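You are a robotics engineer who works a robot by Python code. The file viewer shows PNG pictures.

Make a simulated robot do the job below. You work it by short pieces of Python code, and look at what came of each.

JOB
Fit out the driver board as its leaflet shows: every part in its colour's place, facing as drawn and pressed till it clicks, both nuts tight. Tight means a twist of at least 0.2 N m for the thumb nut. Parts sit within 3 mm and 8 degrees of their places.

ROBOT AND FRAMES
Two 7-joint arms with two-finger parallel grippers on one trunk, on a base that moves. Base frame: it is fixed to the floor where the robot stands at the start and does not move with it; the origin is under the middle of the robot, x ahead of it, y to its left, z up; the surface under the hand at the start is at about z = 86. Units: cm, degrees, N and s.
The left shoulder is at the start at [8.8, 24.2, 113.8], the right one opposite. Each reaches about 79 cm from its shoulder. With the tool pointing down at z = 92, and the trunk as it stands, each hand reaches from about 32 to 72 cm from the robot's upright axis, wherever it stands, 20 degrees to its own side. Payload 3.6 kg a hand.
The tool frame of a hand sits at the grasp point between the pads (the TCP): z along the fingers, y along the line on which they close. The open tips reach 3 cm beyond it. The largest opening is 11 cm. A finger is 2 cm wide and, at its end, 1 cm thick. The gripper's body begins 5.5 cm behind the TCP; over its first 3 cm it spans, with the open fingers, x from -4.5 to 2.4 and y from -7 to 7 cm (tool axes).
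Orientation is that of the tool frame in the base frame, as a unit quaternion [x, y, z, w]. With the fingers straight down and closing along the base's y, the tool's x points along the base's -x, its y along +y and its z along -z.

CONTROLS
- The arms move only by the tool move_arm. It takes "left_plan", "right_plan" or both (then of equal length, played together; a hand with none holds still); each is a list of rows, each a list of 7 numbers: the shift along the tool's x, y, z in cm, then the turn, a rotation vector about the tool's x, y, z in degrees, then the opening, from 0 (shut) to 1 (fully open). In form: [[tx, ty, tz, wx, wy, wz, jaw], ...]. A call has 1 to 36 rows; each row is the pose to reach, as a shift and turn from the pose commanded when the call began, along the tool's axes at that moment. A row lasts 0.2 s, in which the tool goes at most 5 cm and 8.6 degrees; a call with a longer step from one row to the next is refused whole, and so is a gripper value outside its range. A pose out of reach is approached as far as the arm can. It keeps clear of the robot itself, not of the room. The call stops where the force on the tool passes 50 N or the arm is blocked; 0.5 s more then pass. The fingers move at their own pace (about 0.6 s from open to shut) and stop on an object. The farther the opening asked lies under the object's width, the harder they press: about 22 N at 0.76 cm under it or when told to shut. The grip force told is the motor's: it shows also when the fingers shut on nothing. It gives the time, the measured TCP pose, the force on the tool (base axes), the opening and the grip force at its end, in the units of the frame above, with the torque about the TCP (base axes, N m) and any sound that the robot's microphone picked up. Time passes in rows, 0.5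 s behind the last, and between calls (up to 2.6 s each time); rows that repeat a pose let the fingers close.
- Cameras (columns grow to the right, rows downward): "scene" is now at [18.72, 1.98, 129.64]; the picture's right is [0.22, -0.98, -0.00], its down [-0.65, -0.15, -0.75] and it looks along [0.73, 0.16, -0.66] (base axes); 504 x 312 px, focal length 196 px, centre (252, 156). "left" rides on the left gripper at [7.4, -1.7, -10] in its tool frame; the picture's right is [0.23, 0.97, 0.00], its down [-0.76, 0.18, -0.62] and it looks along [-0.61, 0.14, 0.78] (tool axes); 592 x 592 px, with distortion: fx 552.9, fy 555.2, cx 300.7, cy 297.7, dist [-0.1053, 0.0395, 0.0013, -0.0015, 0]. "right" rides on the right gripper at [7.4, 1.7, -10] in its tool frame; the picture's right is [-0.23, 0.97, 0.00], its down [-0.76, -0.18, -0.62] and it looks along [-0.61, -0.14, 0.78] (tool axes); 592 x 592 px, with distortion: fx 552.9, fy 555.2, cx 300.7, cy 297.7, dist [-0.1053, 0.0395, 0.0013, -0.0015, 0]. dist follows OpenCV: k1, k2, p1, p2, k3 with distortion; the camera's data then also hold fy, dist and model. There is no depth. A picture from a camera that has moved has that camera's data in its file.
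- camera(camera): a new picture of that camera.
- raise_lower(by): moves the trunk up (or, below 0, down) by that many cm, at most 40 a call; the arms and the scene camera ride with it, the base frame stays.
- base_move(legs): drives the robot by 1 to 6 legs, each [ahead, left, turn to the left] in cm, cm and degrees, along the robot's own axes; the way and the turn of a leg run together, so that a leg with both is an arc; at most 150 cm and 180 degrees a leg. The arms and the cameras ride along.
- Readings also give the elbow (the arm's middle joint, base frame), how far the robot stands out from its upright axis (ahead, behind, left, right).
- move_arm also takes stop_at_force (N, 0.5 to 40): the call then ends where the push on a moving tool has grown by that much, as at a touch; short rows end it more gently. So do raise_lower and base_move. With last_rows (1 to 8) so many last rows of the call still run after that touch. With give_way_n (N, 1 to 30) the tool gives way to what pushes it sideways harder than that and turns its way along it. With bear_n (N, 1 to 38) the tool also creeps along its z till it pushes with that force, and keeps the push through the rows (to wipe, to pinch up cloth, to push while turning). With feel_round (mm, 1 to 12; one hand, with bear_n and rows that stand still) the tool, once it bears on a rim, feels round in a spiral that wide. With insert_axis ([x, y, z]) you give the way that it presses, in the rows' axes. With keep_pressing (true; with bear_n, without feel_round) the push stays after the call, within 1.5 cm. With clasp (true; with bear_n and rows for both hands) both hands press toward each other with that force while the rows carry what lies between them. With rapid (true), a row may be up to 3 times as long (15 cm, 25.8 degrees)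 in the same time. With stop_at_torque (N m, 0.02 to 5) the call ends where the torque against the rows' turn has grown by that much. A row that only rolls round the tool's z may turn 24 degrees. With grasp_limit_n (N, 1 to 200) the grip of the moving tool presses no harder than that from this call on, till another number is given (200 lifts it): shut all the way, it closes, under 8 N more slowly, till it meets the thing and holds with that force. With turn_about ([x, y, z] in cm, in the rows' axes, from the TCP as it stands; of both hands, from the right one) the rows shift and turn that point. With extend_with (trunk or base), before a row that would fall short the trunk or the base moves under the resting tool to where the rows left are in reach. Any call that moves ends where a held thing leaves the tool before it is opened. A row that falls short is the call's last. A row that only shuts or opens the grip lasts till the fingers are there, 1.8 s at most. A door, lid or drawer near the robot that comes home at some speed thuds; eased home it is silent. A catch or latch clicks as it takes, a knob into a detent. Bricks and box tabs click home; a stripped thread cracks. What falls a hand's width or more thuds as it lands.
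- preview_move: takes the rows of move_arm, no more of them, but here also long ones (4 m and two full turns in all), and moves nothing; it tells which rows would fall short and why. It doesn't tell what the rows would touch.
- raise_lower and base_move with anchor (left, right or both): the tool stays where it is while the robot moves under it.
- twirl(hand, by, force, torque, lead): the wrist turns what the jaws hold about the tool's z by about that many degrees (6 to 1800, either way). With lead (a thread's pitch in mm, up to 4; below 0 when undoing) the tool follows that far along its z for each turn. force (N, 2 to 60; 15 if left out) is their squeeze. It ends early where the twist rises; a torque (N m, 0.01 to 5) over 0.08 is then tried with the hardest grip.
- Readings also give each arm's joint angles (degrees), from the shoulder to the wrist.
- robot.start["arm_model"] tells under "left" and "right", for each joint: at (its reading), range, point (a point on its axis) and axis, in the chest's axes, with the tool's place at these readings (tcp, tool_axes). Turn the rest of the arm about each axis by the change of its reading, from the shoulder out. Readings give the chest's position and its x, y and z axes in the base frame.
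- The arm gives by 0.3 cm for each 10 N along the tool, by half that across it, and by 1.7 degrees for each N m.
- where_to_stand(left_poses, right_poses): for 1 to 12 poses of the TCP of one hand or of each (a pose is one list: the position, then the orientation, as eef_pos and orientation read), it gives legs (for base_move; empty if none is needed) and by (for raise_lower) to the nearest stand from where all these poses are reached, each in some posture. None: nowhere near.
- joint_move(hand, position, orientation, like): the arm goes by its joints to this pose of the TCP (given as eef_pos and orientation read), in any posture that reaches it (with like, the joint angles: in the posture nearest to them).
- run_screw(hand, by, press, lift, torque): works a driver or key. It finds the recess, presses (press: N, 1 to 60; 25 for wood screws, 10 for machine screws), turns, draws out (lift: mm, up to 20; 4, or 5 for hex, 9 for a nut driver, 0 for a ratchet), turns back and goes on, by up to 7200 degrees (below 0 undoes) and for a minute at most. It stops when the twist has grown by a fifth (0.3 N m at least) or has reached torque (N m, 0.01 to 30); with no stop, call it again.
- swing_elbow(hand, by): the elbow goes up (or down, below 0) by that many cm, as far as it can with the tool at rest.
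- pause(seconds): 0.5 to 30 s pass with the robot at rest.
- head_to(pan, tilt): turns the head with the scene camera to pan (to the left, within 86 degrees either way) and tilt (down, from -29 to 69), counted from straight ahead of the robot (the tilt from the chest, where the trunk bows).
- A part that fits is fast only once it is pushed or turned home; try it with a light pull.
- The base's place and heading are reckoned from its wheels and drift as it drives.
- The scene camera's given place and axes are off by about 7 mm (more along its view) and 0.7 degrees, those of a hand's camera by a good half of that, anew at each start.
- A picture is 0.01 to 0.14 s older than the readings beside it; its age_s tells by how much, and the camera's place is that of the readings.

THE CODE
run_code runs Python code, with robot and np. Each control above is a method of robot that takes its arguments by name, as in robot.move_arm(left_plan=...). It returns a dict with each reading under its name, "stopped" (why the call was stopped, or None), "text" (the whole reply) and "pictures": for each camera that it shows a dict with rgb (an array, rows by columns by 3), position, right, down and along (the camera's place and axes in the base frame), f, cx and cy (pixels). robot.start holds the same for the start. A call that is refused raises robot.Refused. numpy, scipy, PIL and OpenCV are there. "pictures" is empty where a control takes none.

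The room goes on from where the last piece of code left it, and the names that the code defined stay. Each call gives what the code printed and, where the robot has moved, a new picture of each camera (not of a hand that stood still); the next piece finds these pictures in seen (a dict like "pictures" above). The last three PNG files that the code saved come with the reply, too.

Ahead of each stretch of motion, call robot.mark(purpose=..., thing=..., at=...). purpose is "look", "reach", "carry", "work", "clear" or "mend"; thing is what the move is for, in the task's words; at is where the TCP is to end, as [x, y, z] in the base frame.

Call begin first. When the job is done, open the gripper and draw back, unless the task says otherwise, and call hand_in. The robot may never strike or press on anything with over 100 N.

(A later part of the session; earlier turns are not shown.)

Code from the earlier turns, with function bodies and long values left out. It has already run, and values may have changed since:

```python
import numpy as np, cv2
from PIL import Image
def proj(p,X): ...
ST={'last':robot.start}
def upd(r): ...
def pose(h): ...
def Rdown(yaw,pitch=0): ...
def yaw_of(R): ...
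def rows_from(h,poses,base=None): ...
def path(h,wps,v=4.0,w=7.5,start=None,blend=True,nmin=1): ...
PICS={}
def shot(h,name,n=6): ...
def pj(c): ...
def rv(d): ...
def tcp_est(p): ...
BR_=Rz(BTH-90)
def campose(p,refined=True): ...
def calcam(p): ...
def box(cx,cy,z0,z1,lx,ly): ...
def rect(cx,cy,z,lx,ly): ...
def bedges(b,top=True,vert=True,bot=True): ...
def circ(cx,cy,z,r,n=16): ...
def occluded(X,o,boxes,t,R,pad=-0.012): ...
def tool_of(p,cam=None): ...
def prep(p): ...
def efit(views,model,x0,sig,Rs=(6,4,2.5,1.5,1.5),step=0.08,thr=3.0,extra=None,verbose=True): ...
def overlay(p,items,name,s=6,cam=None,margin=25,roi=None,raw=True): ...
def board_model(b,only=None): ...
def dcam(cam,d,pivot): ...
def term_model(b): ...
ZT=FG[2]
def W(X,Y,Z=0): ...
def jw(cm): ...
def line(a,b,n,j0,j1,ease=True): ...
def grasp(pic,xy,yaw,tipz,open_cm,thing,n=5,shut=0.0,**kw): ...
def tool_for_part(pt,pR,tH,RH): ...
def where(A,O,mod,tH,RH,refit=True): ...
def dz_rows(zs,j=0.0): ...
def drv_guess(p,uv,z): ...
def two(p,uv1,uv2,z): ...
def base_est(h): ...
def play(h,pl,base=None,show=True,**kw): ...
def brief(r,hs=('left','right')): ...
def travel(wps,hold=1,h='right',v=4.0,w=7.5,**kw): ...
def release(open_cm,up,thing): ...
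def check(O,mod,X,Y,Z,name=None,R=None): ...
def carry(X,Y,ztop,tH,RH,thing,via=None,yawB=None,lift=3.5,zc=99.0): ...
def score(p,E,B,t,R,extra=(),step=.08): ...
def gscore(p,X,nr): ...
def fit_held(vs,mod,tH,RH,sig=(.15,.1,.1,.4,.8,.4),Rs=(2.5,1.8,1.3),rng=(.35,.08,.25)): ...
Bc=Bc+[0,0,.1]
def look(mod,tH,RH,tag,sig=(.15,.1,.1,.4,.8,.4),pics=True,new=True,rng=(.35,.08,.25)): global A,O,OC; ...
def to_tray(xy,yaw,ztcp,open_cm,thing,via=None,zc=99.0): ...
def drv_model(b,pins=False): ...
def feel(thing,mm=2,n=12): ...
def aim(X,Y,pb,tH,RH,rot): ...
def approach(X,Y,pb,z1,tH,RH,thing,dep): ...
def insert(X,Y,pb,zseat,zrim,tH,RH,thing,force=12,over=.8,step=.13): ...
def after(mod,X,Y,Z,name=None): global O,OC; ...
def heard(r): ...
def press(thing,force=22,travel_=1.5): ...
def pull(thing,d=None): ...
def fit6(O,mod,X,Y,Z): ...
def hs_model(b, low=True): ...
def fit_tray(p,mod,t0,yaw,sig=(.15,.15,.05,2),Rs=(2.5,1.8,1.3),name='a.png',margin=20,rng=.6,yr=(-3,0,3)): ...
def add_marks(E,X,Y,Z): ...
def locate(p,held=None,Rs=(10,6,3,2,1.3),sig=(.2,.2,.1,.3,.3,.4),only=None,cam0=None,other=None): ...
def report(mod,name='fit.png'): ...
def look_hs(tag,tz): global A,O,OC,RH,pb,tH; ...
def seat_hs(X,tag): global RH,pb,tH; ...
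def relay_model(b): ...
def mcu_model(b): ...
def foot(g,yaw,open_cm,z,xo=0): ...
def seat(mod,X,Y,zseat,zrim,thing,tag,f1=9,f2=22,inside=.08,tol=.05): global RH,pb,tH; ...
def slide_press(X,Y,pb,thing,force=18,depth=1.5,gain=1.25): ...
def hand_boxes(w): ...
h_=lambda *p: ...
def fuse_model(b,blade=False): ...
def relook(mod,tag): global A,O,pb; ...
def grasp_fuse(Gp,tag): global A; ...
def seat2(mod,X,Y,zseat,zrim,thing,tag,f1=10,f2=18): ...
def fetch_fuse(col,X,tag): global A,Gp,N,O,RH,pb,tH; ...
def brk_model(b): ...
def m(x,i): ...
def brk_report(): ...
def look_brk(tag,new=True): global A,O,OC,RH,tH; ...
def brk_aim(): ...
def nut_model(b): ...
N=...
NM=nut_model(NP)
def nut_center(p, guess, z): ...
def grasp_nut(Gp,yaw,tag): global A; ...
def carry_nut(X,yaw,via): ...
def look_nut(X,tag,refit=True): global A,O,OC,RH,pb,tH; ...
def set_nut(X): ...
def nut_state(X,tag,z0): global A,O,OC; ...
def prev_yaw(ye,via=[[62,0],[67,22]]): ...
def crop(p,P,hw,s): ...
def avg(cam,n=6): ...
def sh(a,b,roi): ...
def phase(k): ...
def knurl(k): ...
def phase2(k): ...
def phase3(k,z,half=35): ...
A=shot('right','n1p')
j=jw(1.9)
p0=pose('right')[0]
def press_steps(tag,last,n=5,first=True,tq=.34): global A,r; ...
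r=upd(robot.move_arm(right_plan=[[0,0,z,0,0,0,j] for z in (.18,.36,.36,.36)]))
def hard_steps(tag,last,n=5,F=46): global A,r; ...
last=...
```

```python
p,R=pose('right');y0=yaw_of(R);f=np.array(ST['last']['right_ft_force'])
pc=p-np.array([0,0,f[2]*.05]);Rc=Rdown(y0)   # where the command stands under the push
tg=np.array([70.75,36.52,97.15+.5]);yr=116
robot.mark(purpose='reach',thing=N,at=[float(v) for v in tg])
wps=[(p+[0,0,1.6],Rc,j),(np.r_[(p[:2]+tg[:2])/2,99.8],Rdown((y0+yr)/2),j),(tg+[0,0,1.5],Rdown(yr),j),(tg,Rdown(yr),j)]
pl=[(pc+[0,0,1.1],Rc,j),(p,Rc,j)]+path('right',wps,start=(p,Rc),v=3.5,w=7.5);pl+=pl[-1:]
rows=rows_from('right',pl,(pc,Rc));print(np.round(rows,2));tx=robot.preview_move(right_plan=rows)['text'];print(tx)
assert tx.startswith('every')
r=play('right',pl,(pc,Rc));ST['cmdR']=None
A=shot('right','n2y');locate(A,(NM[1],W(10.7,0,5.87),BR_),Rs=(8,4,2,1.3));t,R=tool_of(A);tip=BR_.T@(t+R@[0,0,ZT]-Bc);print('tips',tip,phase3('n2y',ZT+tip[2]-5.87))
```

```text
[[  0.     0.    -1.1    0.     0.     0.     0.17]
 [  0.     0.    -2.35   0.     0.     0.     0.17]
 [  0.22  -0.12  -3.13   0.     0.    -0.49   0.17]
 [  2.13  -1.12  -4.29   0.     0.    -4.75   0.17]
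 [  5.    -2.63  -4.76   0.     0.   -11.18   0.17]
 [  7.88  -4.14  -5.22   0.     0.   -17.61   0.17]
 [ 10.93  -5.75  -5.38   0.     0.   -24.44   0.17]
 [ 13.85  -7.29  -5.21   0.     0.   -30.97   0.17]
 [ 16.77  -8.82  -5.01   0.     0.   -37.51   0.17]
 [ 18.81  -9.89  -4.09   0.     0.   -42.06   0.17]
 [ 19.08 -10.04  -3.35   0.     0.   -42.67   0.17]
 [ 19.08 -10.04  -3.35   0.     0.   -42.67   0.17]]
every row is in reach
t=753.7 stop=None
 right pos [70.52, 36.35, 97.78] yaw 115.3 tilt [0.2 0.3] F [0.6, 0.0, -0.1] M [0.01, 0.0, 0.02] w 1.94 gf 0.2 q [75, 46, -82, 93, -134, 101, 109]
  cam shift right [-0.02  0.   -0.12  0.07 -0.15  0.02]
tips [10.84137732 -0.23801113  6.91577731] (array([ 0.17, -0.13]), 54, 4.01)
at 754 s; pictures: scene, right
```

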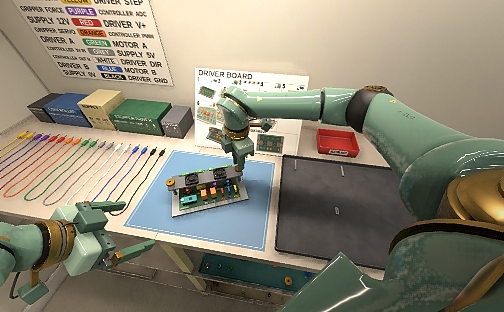

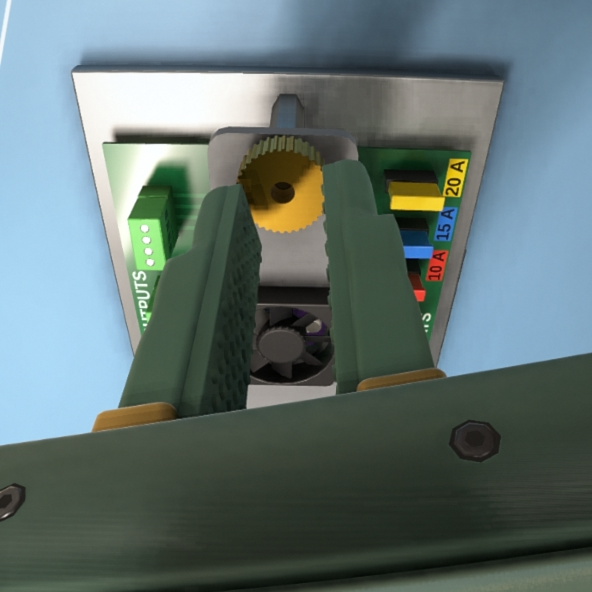

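```python
d=R.T@(BR_@np.array([10.695-tip[0],.02-tip[1],0]));h=tip[2]-5.87;p0=pose('right')[0]
robot.mark(purpose='work',thing=N,at=[float(v) for v in p0+R@d-[0,0,h]])
zs=[.3,h-.45,h-.15,h+.2,h+.6,h+1.0,h+1.4,h+1.75,h+1.75,h+1.75];ss=[.7]+[1]*9
r=upd(robot.move_arm(right_plan=[[float(d[0]*s),float(d[1]*s),float(z),0,0,0,j] for z,s in zip(zs,ss)]))
print(r['stopped'],r['right_ft_force'],r.get('right_mean force'),r['right_moment'],r['right_width'])
f=r['right_ft_force'][2]
if r['stopped'] is None and 25<f<43:
    dz=float((44.5-f)*(1.75/f)*.95)
    r=upd(robot.move_arm(right_plan=[[0,0,z,0,0,0,j] for z in (dz*.5,dz,dz)]));print(r['stopped'],r['right_ft_force'],r['right_moment'],r['right_width'])
A=shot('right','n2z');ph=phase3('n2z',ZT);print(ph)
if r['stopped'] is None and 40<r['right_ft_force'][2]<48.5 and abs(ph[0][1])<.2: last=hard_steps('n2zz',ph[2] if ph[1]>110 else 9.3,n=6,F=45.5)
```

```text
None [-2.0, -4.9, 39.9] [-1.09, -4.88, 40.24] [-0.31, 0.22, 0.05] 1.95
None [-1.2, -5.8, 44.0] [-0.36, 0.22, 0.08] 1.95
(array([0.05, 0.05]), 138, 9.68)
None hand 7.1 nut 2.4 (array([ 0.11, -0.09]), 135, 2.09) 1.93 [-2.4, -6.1, 43.3] [-0.27, 0.26, -0.07] None 115.7
None hand 7.4 nut 0.9 (array([ 0.13, -0.07]), 83, 3.02) 1.94 [-0.6, -7.5, 47.5] [-0.22, 0.35, 0.25] None 122.3
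stopped in row 3 (right hand): the force on the tool passed its limit at 55 N (the readings are from after the stop); the commanded pose is now the measured one hand 8.0 nut 1.7 (array([0.17, 0.37]), 81, 4.73) 1.87 [0.7, 0.4, 0.6] [-0.02, -0.02, -0.01] None 129.0
at 760 s; hardest force stop 55 N; pictures: scene, right
```

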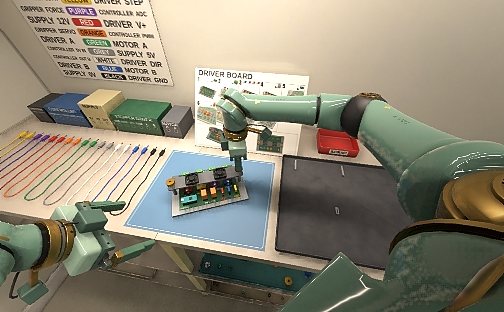

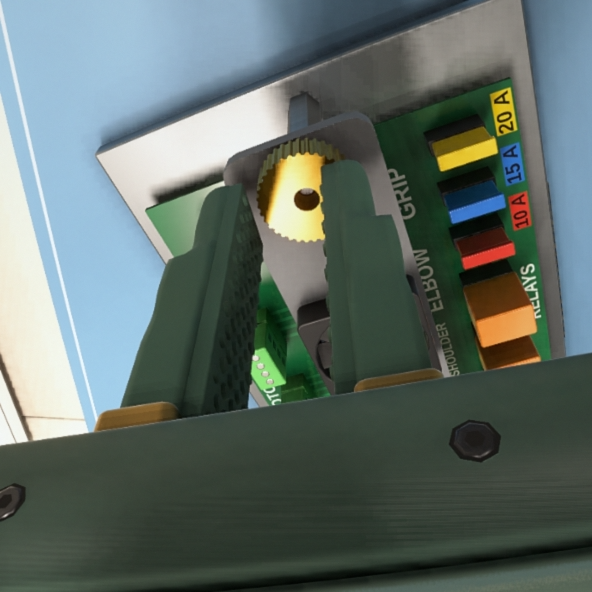

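```python
def rect(k,z,g):
    p=PICS[k];t,R=tool_of(p);c=calcam(p);G=t+R@[g[0],g[1],z]
    an=np.arange(0,360,.25);rs=np.linspace(1.0,1.55,44)
    # unwrapped rim, by the angle in the base frame
    uv=np.array([[proj(c,G+np.array([q*np.cos(np.radians(x)),q*np.sin(np.radians(x)),0])) for x in an[::2]] for q in rs[::2]],np.float32)
    uv=cv2.resize(uv,(1440,88),interpolation=cv2.INTER_LINEAR)
    im=cv2.remap(p['rgb'].astype(np.float32)/255,uv[...,0],uv[...,1],cv2.INTER_CUBIC);im=(np.clip(im,0,1)**.6*255).astype(np.uint8).copy()
    cv2.putText(im,k,(2,14),0,.5,(255,0,0),1);return im
ims=[]
for k,z in (('n2r',1.55),('n2y',ZT+1.05),('n2z',ZT),('n2zz0',ZT),('n2zz1',ZT),('n2zz2',ZT+.1)):
    g=phase3(k,z)[0];print(k,g);im=rect(k,z,g)
    for a in range(0,1440,40): im[:8,a]=(255,0,255);im[-8:,a]=(255,0,255)
    ims.append(im)
im=np.concatenate(ims,0);Image.fromarray(cv2.resize(im[:,180:700],None,fx=2.2,fy=1.6)).save('a.png');Image.fromarray(cv2.resize(im[:,900:1420],None,fx=2.2,fy=1.6)).save('b.png')
O=shot('left','n2zo');a=PICS['n2ko']['rgb'].astype(np.float32);b=O['rgb'].astype(np.float32)
for nm,roi in dict(leftnut=(430,140,510,205),usb=(310,40,400,130),fuse=(150,130,235,200),leaf=(330,310,480,410)).items(): print(nm,sh(a,b,roi))
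c,_=crop(O,W(10.7,0,5.9),45,9);Image.fromarray(c).save('o.png')
```

```text
n2r [0.04 0.05]
n2y [ 0.17 -0.13]
n2z [0.05 0.05]
n2zz0 [ 0.11 -0.09]
n2zz1 [ 0.13 -0.07]
n2zz2 [0.09 0.35]
leftnut [-0.77 -0.81]
usb [-0.83 -0.85]
fuse [-0.28 -0.64]
leaf [-0.57 -0.62]
at 760 s; pictures: a.png, b.png, o.png
```

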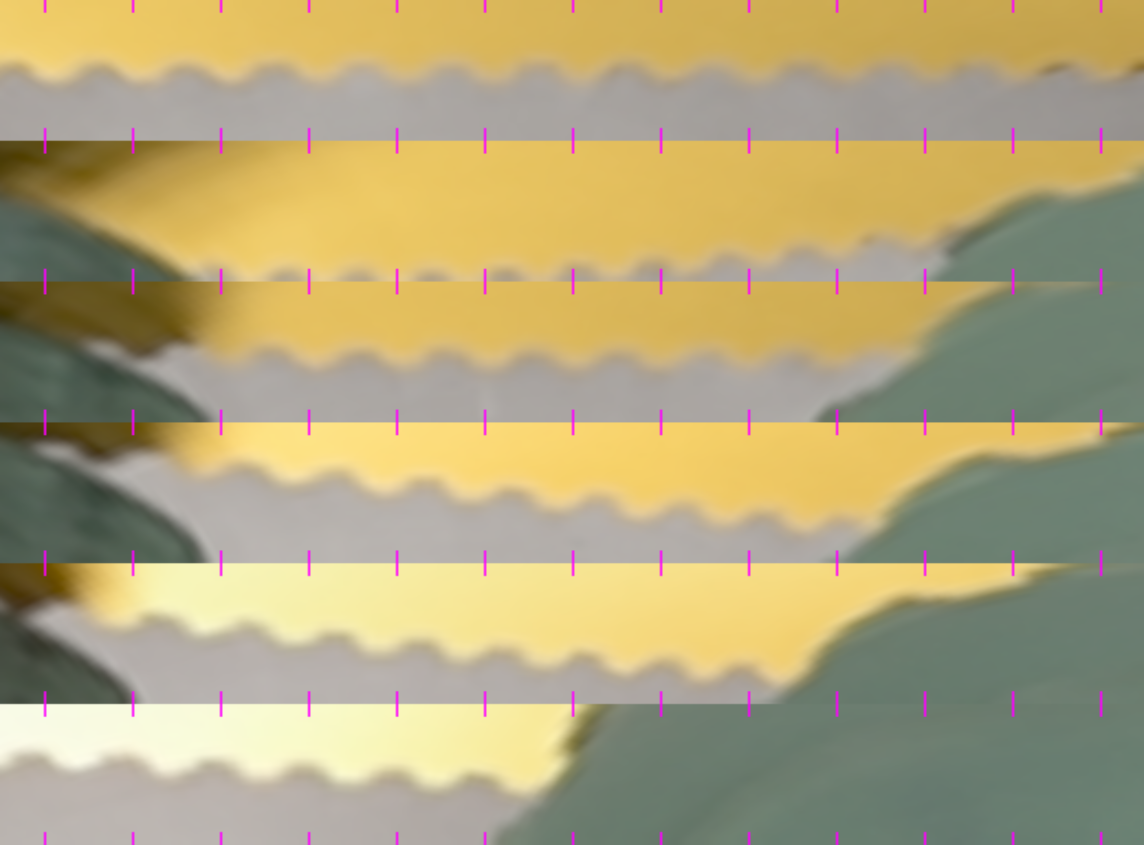

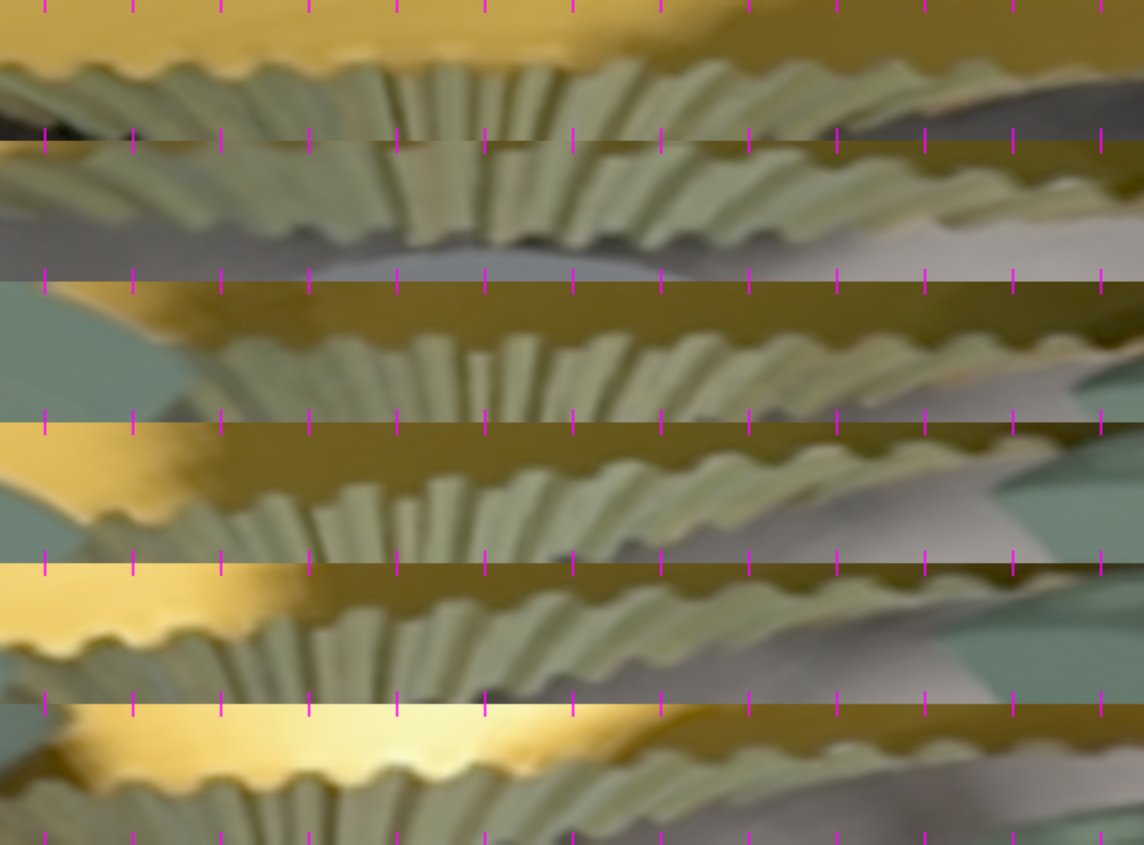

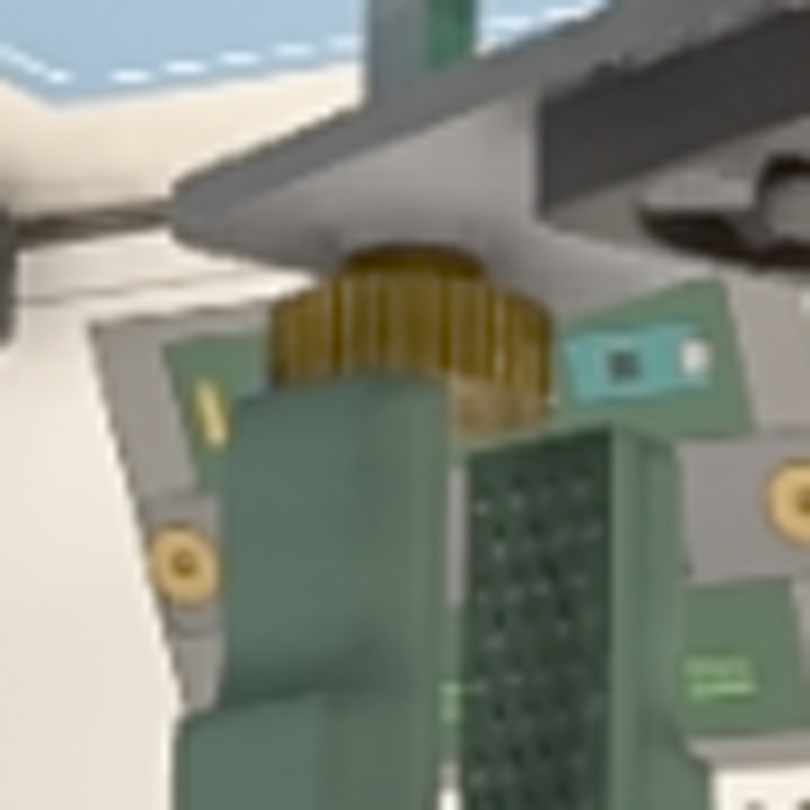

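```python
ST['cmdR']=None
p,R=pose('right');yw=yaw_of(R);ST['yaw']=yw
end=np.array([60,21,108.0])
robot.mark(purpose='clear',thing=N,at=[float(v) for v in end])
r=travel([(p+[0,0,4.5],R,jw(3)),(p+[-2,-3.5,8.5],Rdown(yw+5),jw(7)),(end,Rdown(yw+20),1.0)],v=3.5)
O=shot('left','final_o');S=robot.camera(camera='scene')['pictures']['scene']
im=np.rot90(avg('left',4),2)[300:592,20:480];Image.fromarray(cv2.resize(np.clip(im,0,255).astype(np.uint8),None,fx=2.6,fy=2.6,interpolation=cv2.INTER_CUBIC)).save('o.png')
Image.fromarray(cv2.resize(avg('scene',4)[55:240,130:320].astype(np.uint8),None,fx=5,fy=5,interpolation=cv2.INTER_CUBIC)).save('a.png')
```

```text
t=763.3 stop=None
 right pos [60.07, 21.02, 107.92] yaw 112.8 tilt [-0.   0.2] F [1.3, 0.5, 0.4] M [0.0, -0.01, 0.01] w 11.00 gf 0.1 q [79, 82, -74, 133, -127, 111, 111]
 stops so far: 1, the hardest at 55 N
at 763 s; pictures: scene, right, o.png, a.png
```

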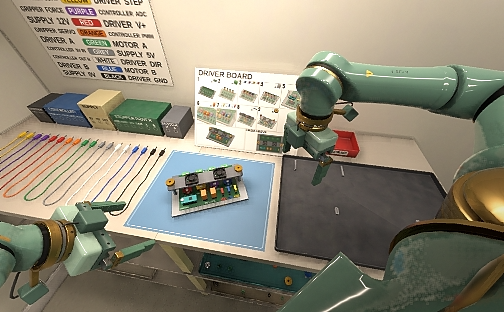

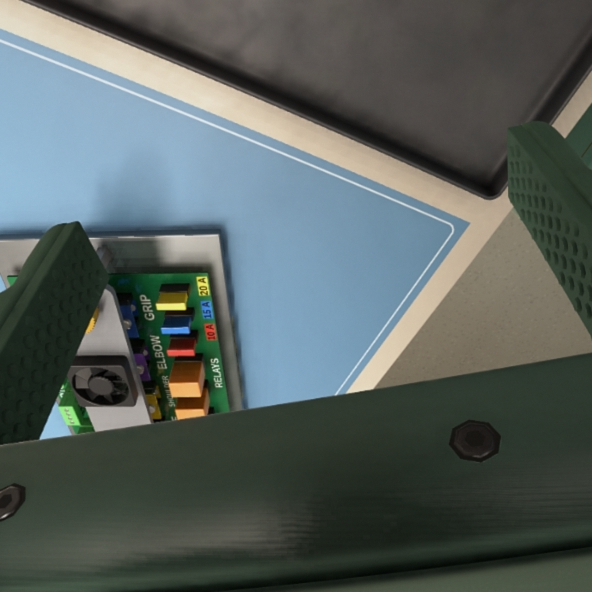

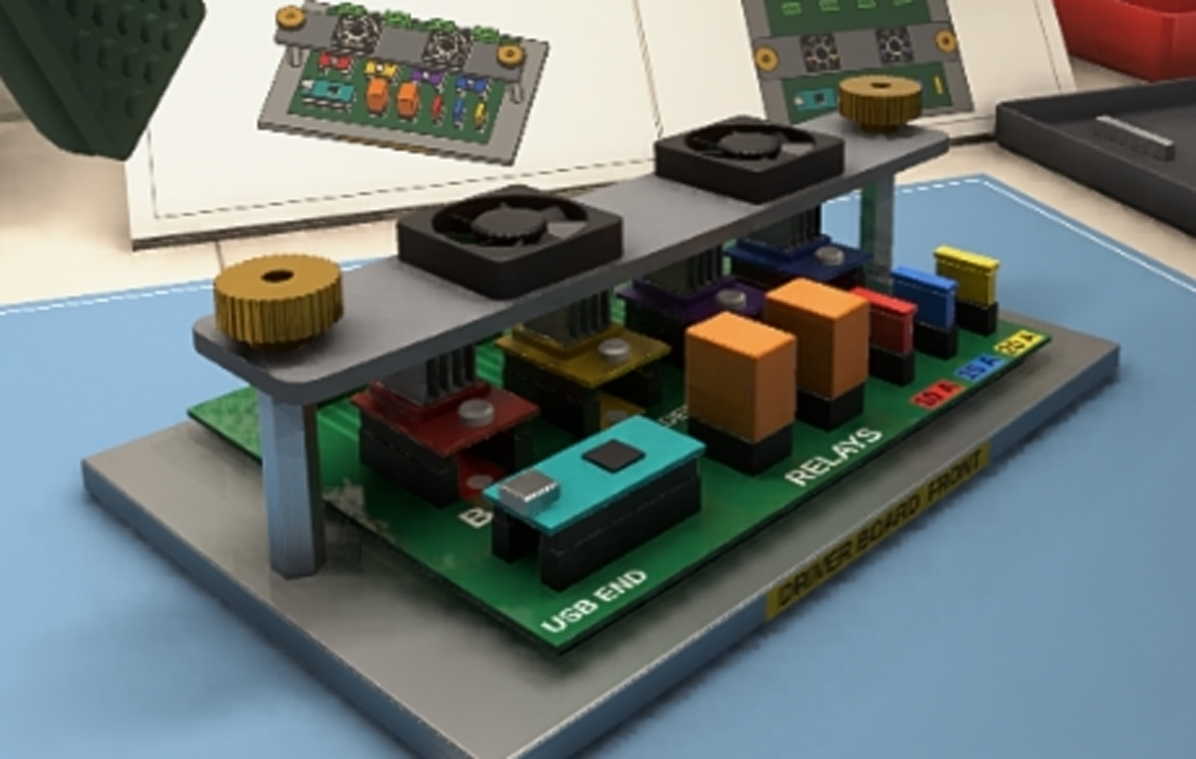

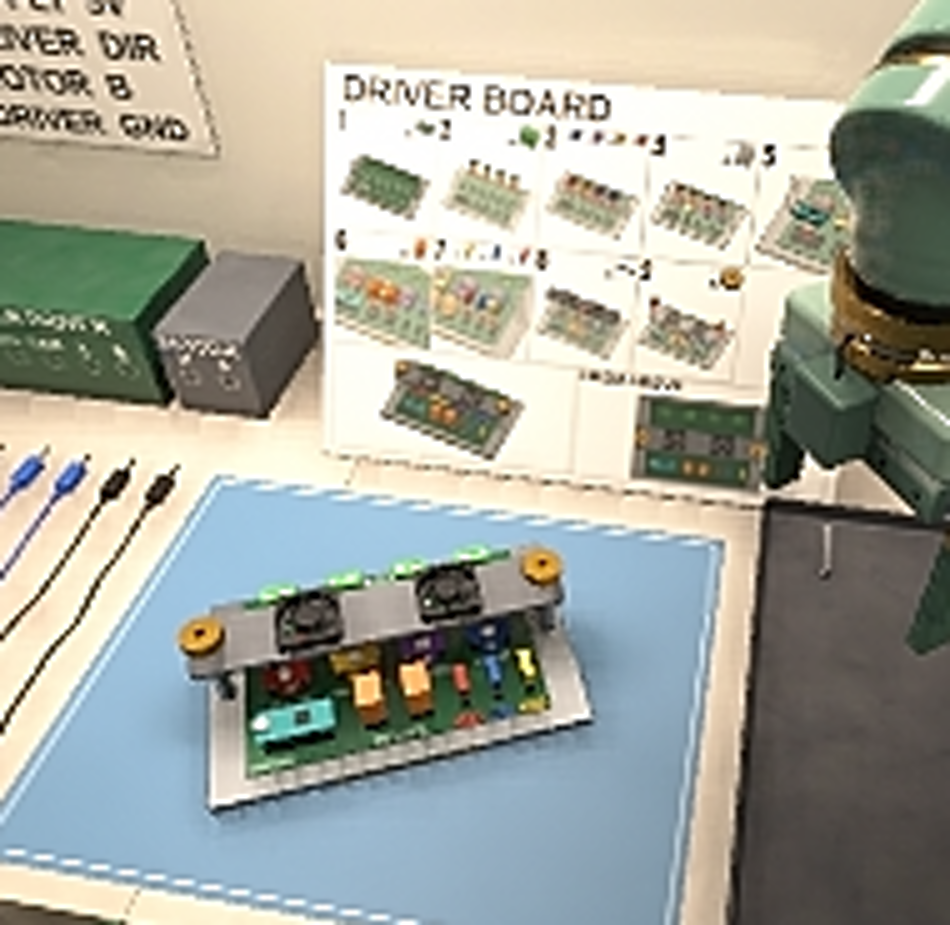

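Request:
hand_in()

```text
Handed in.
```

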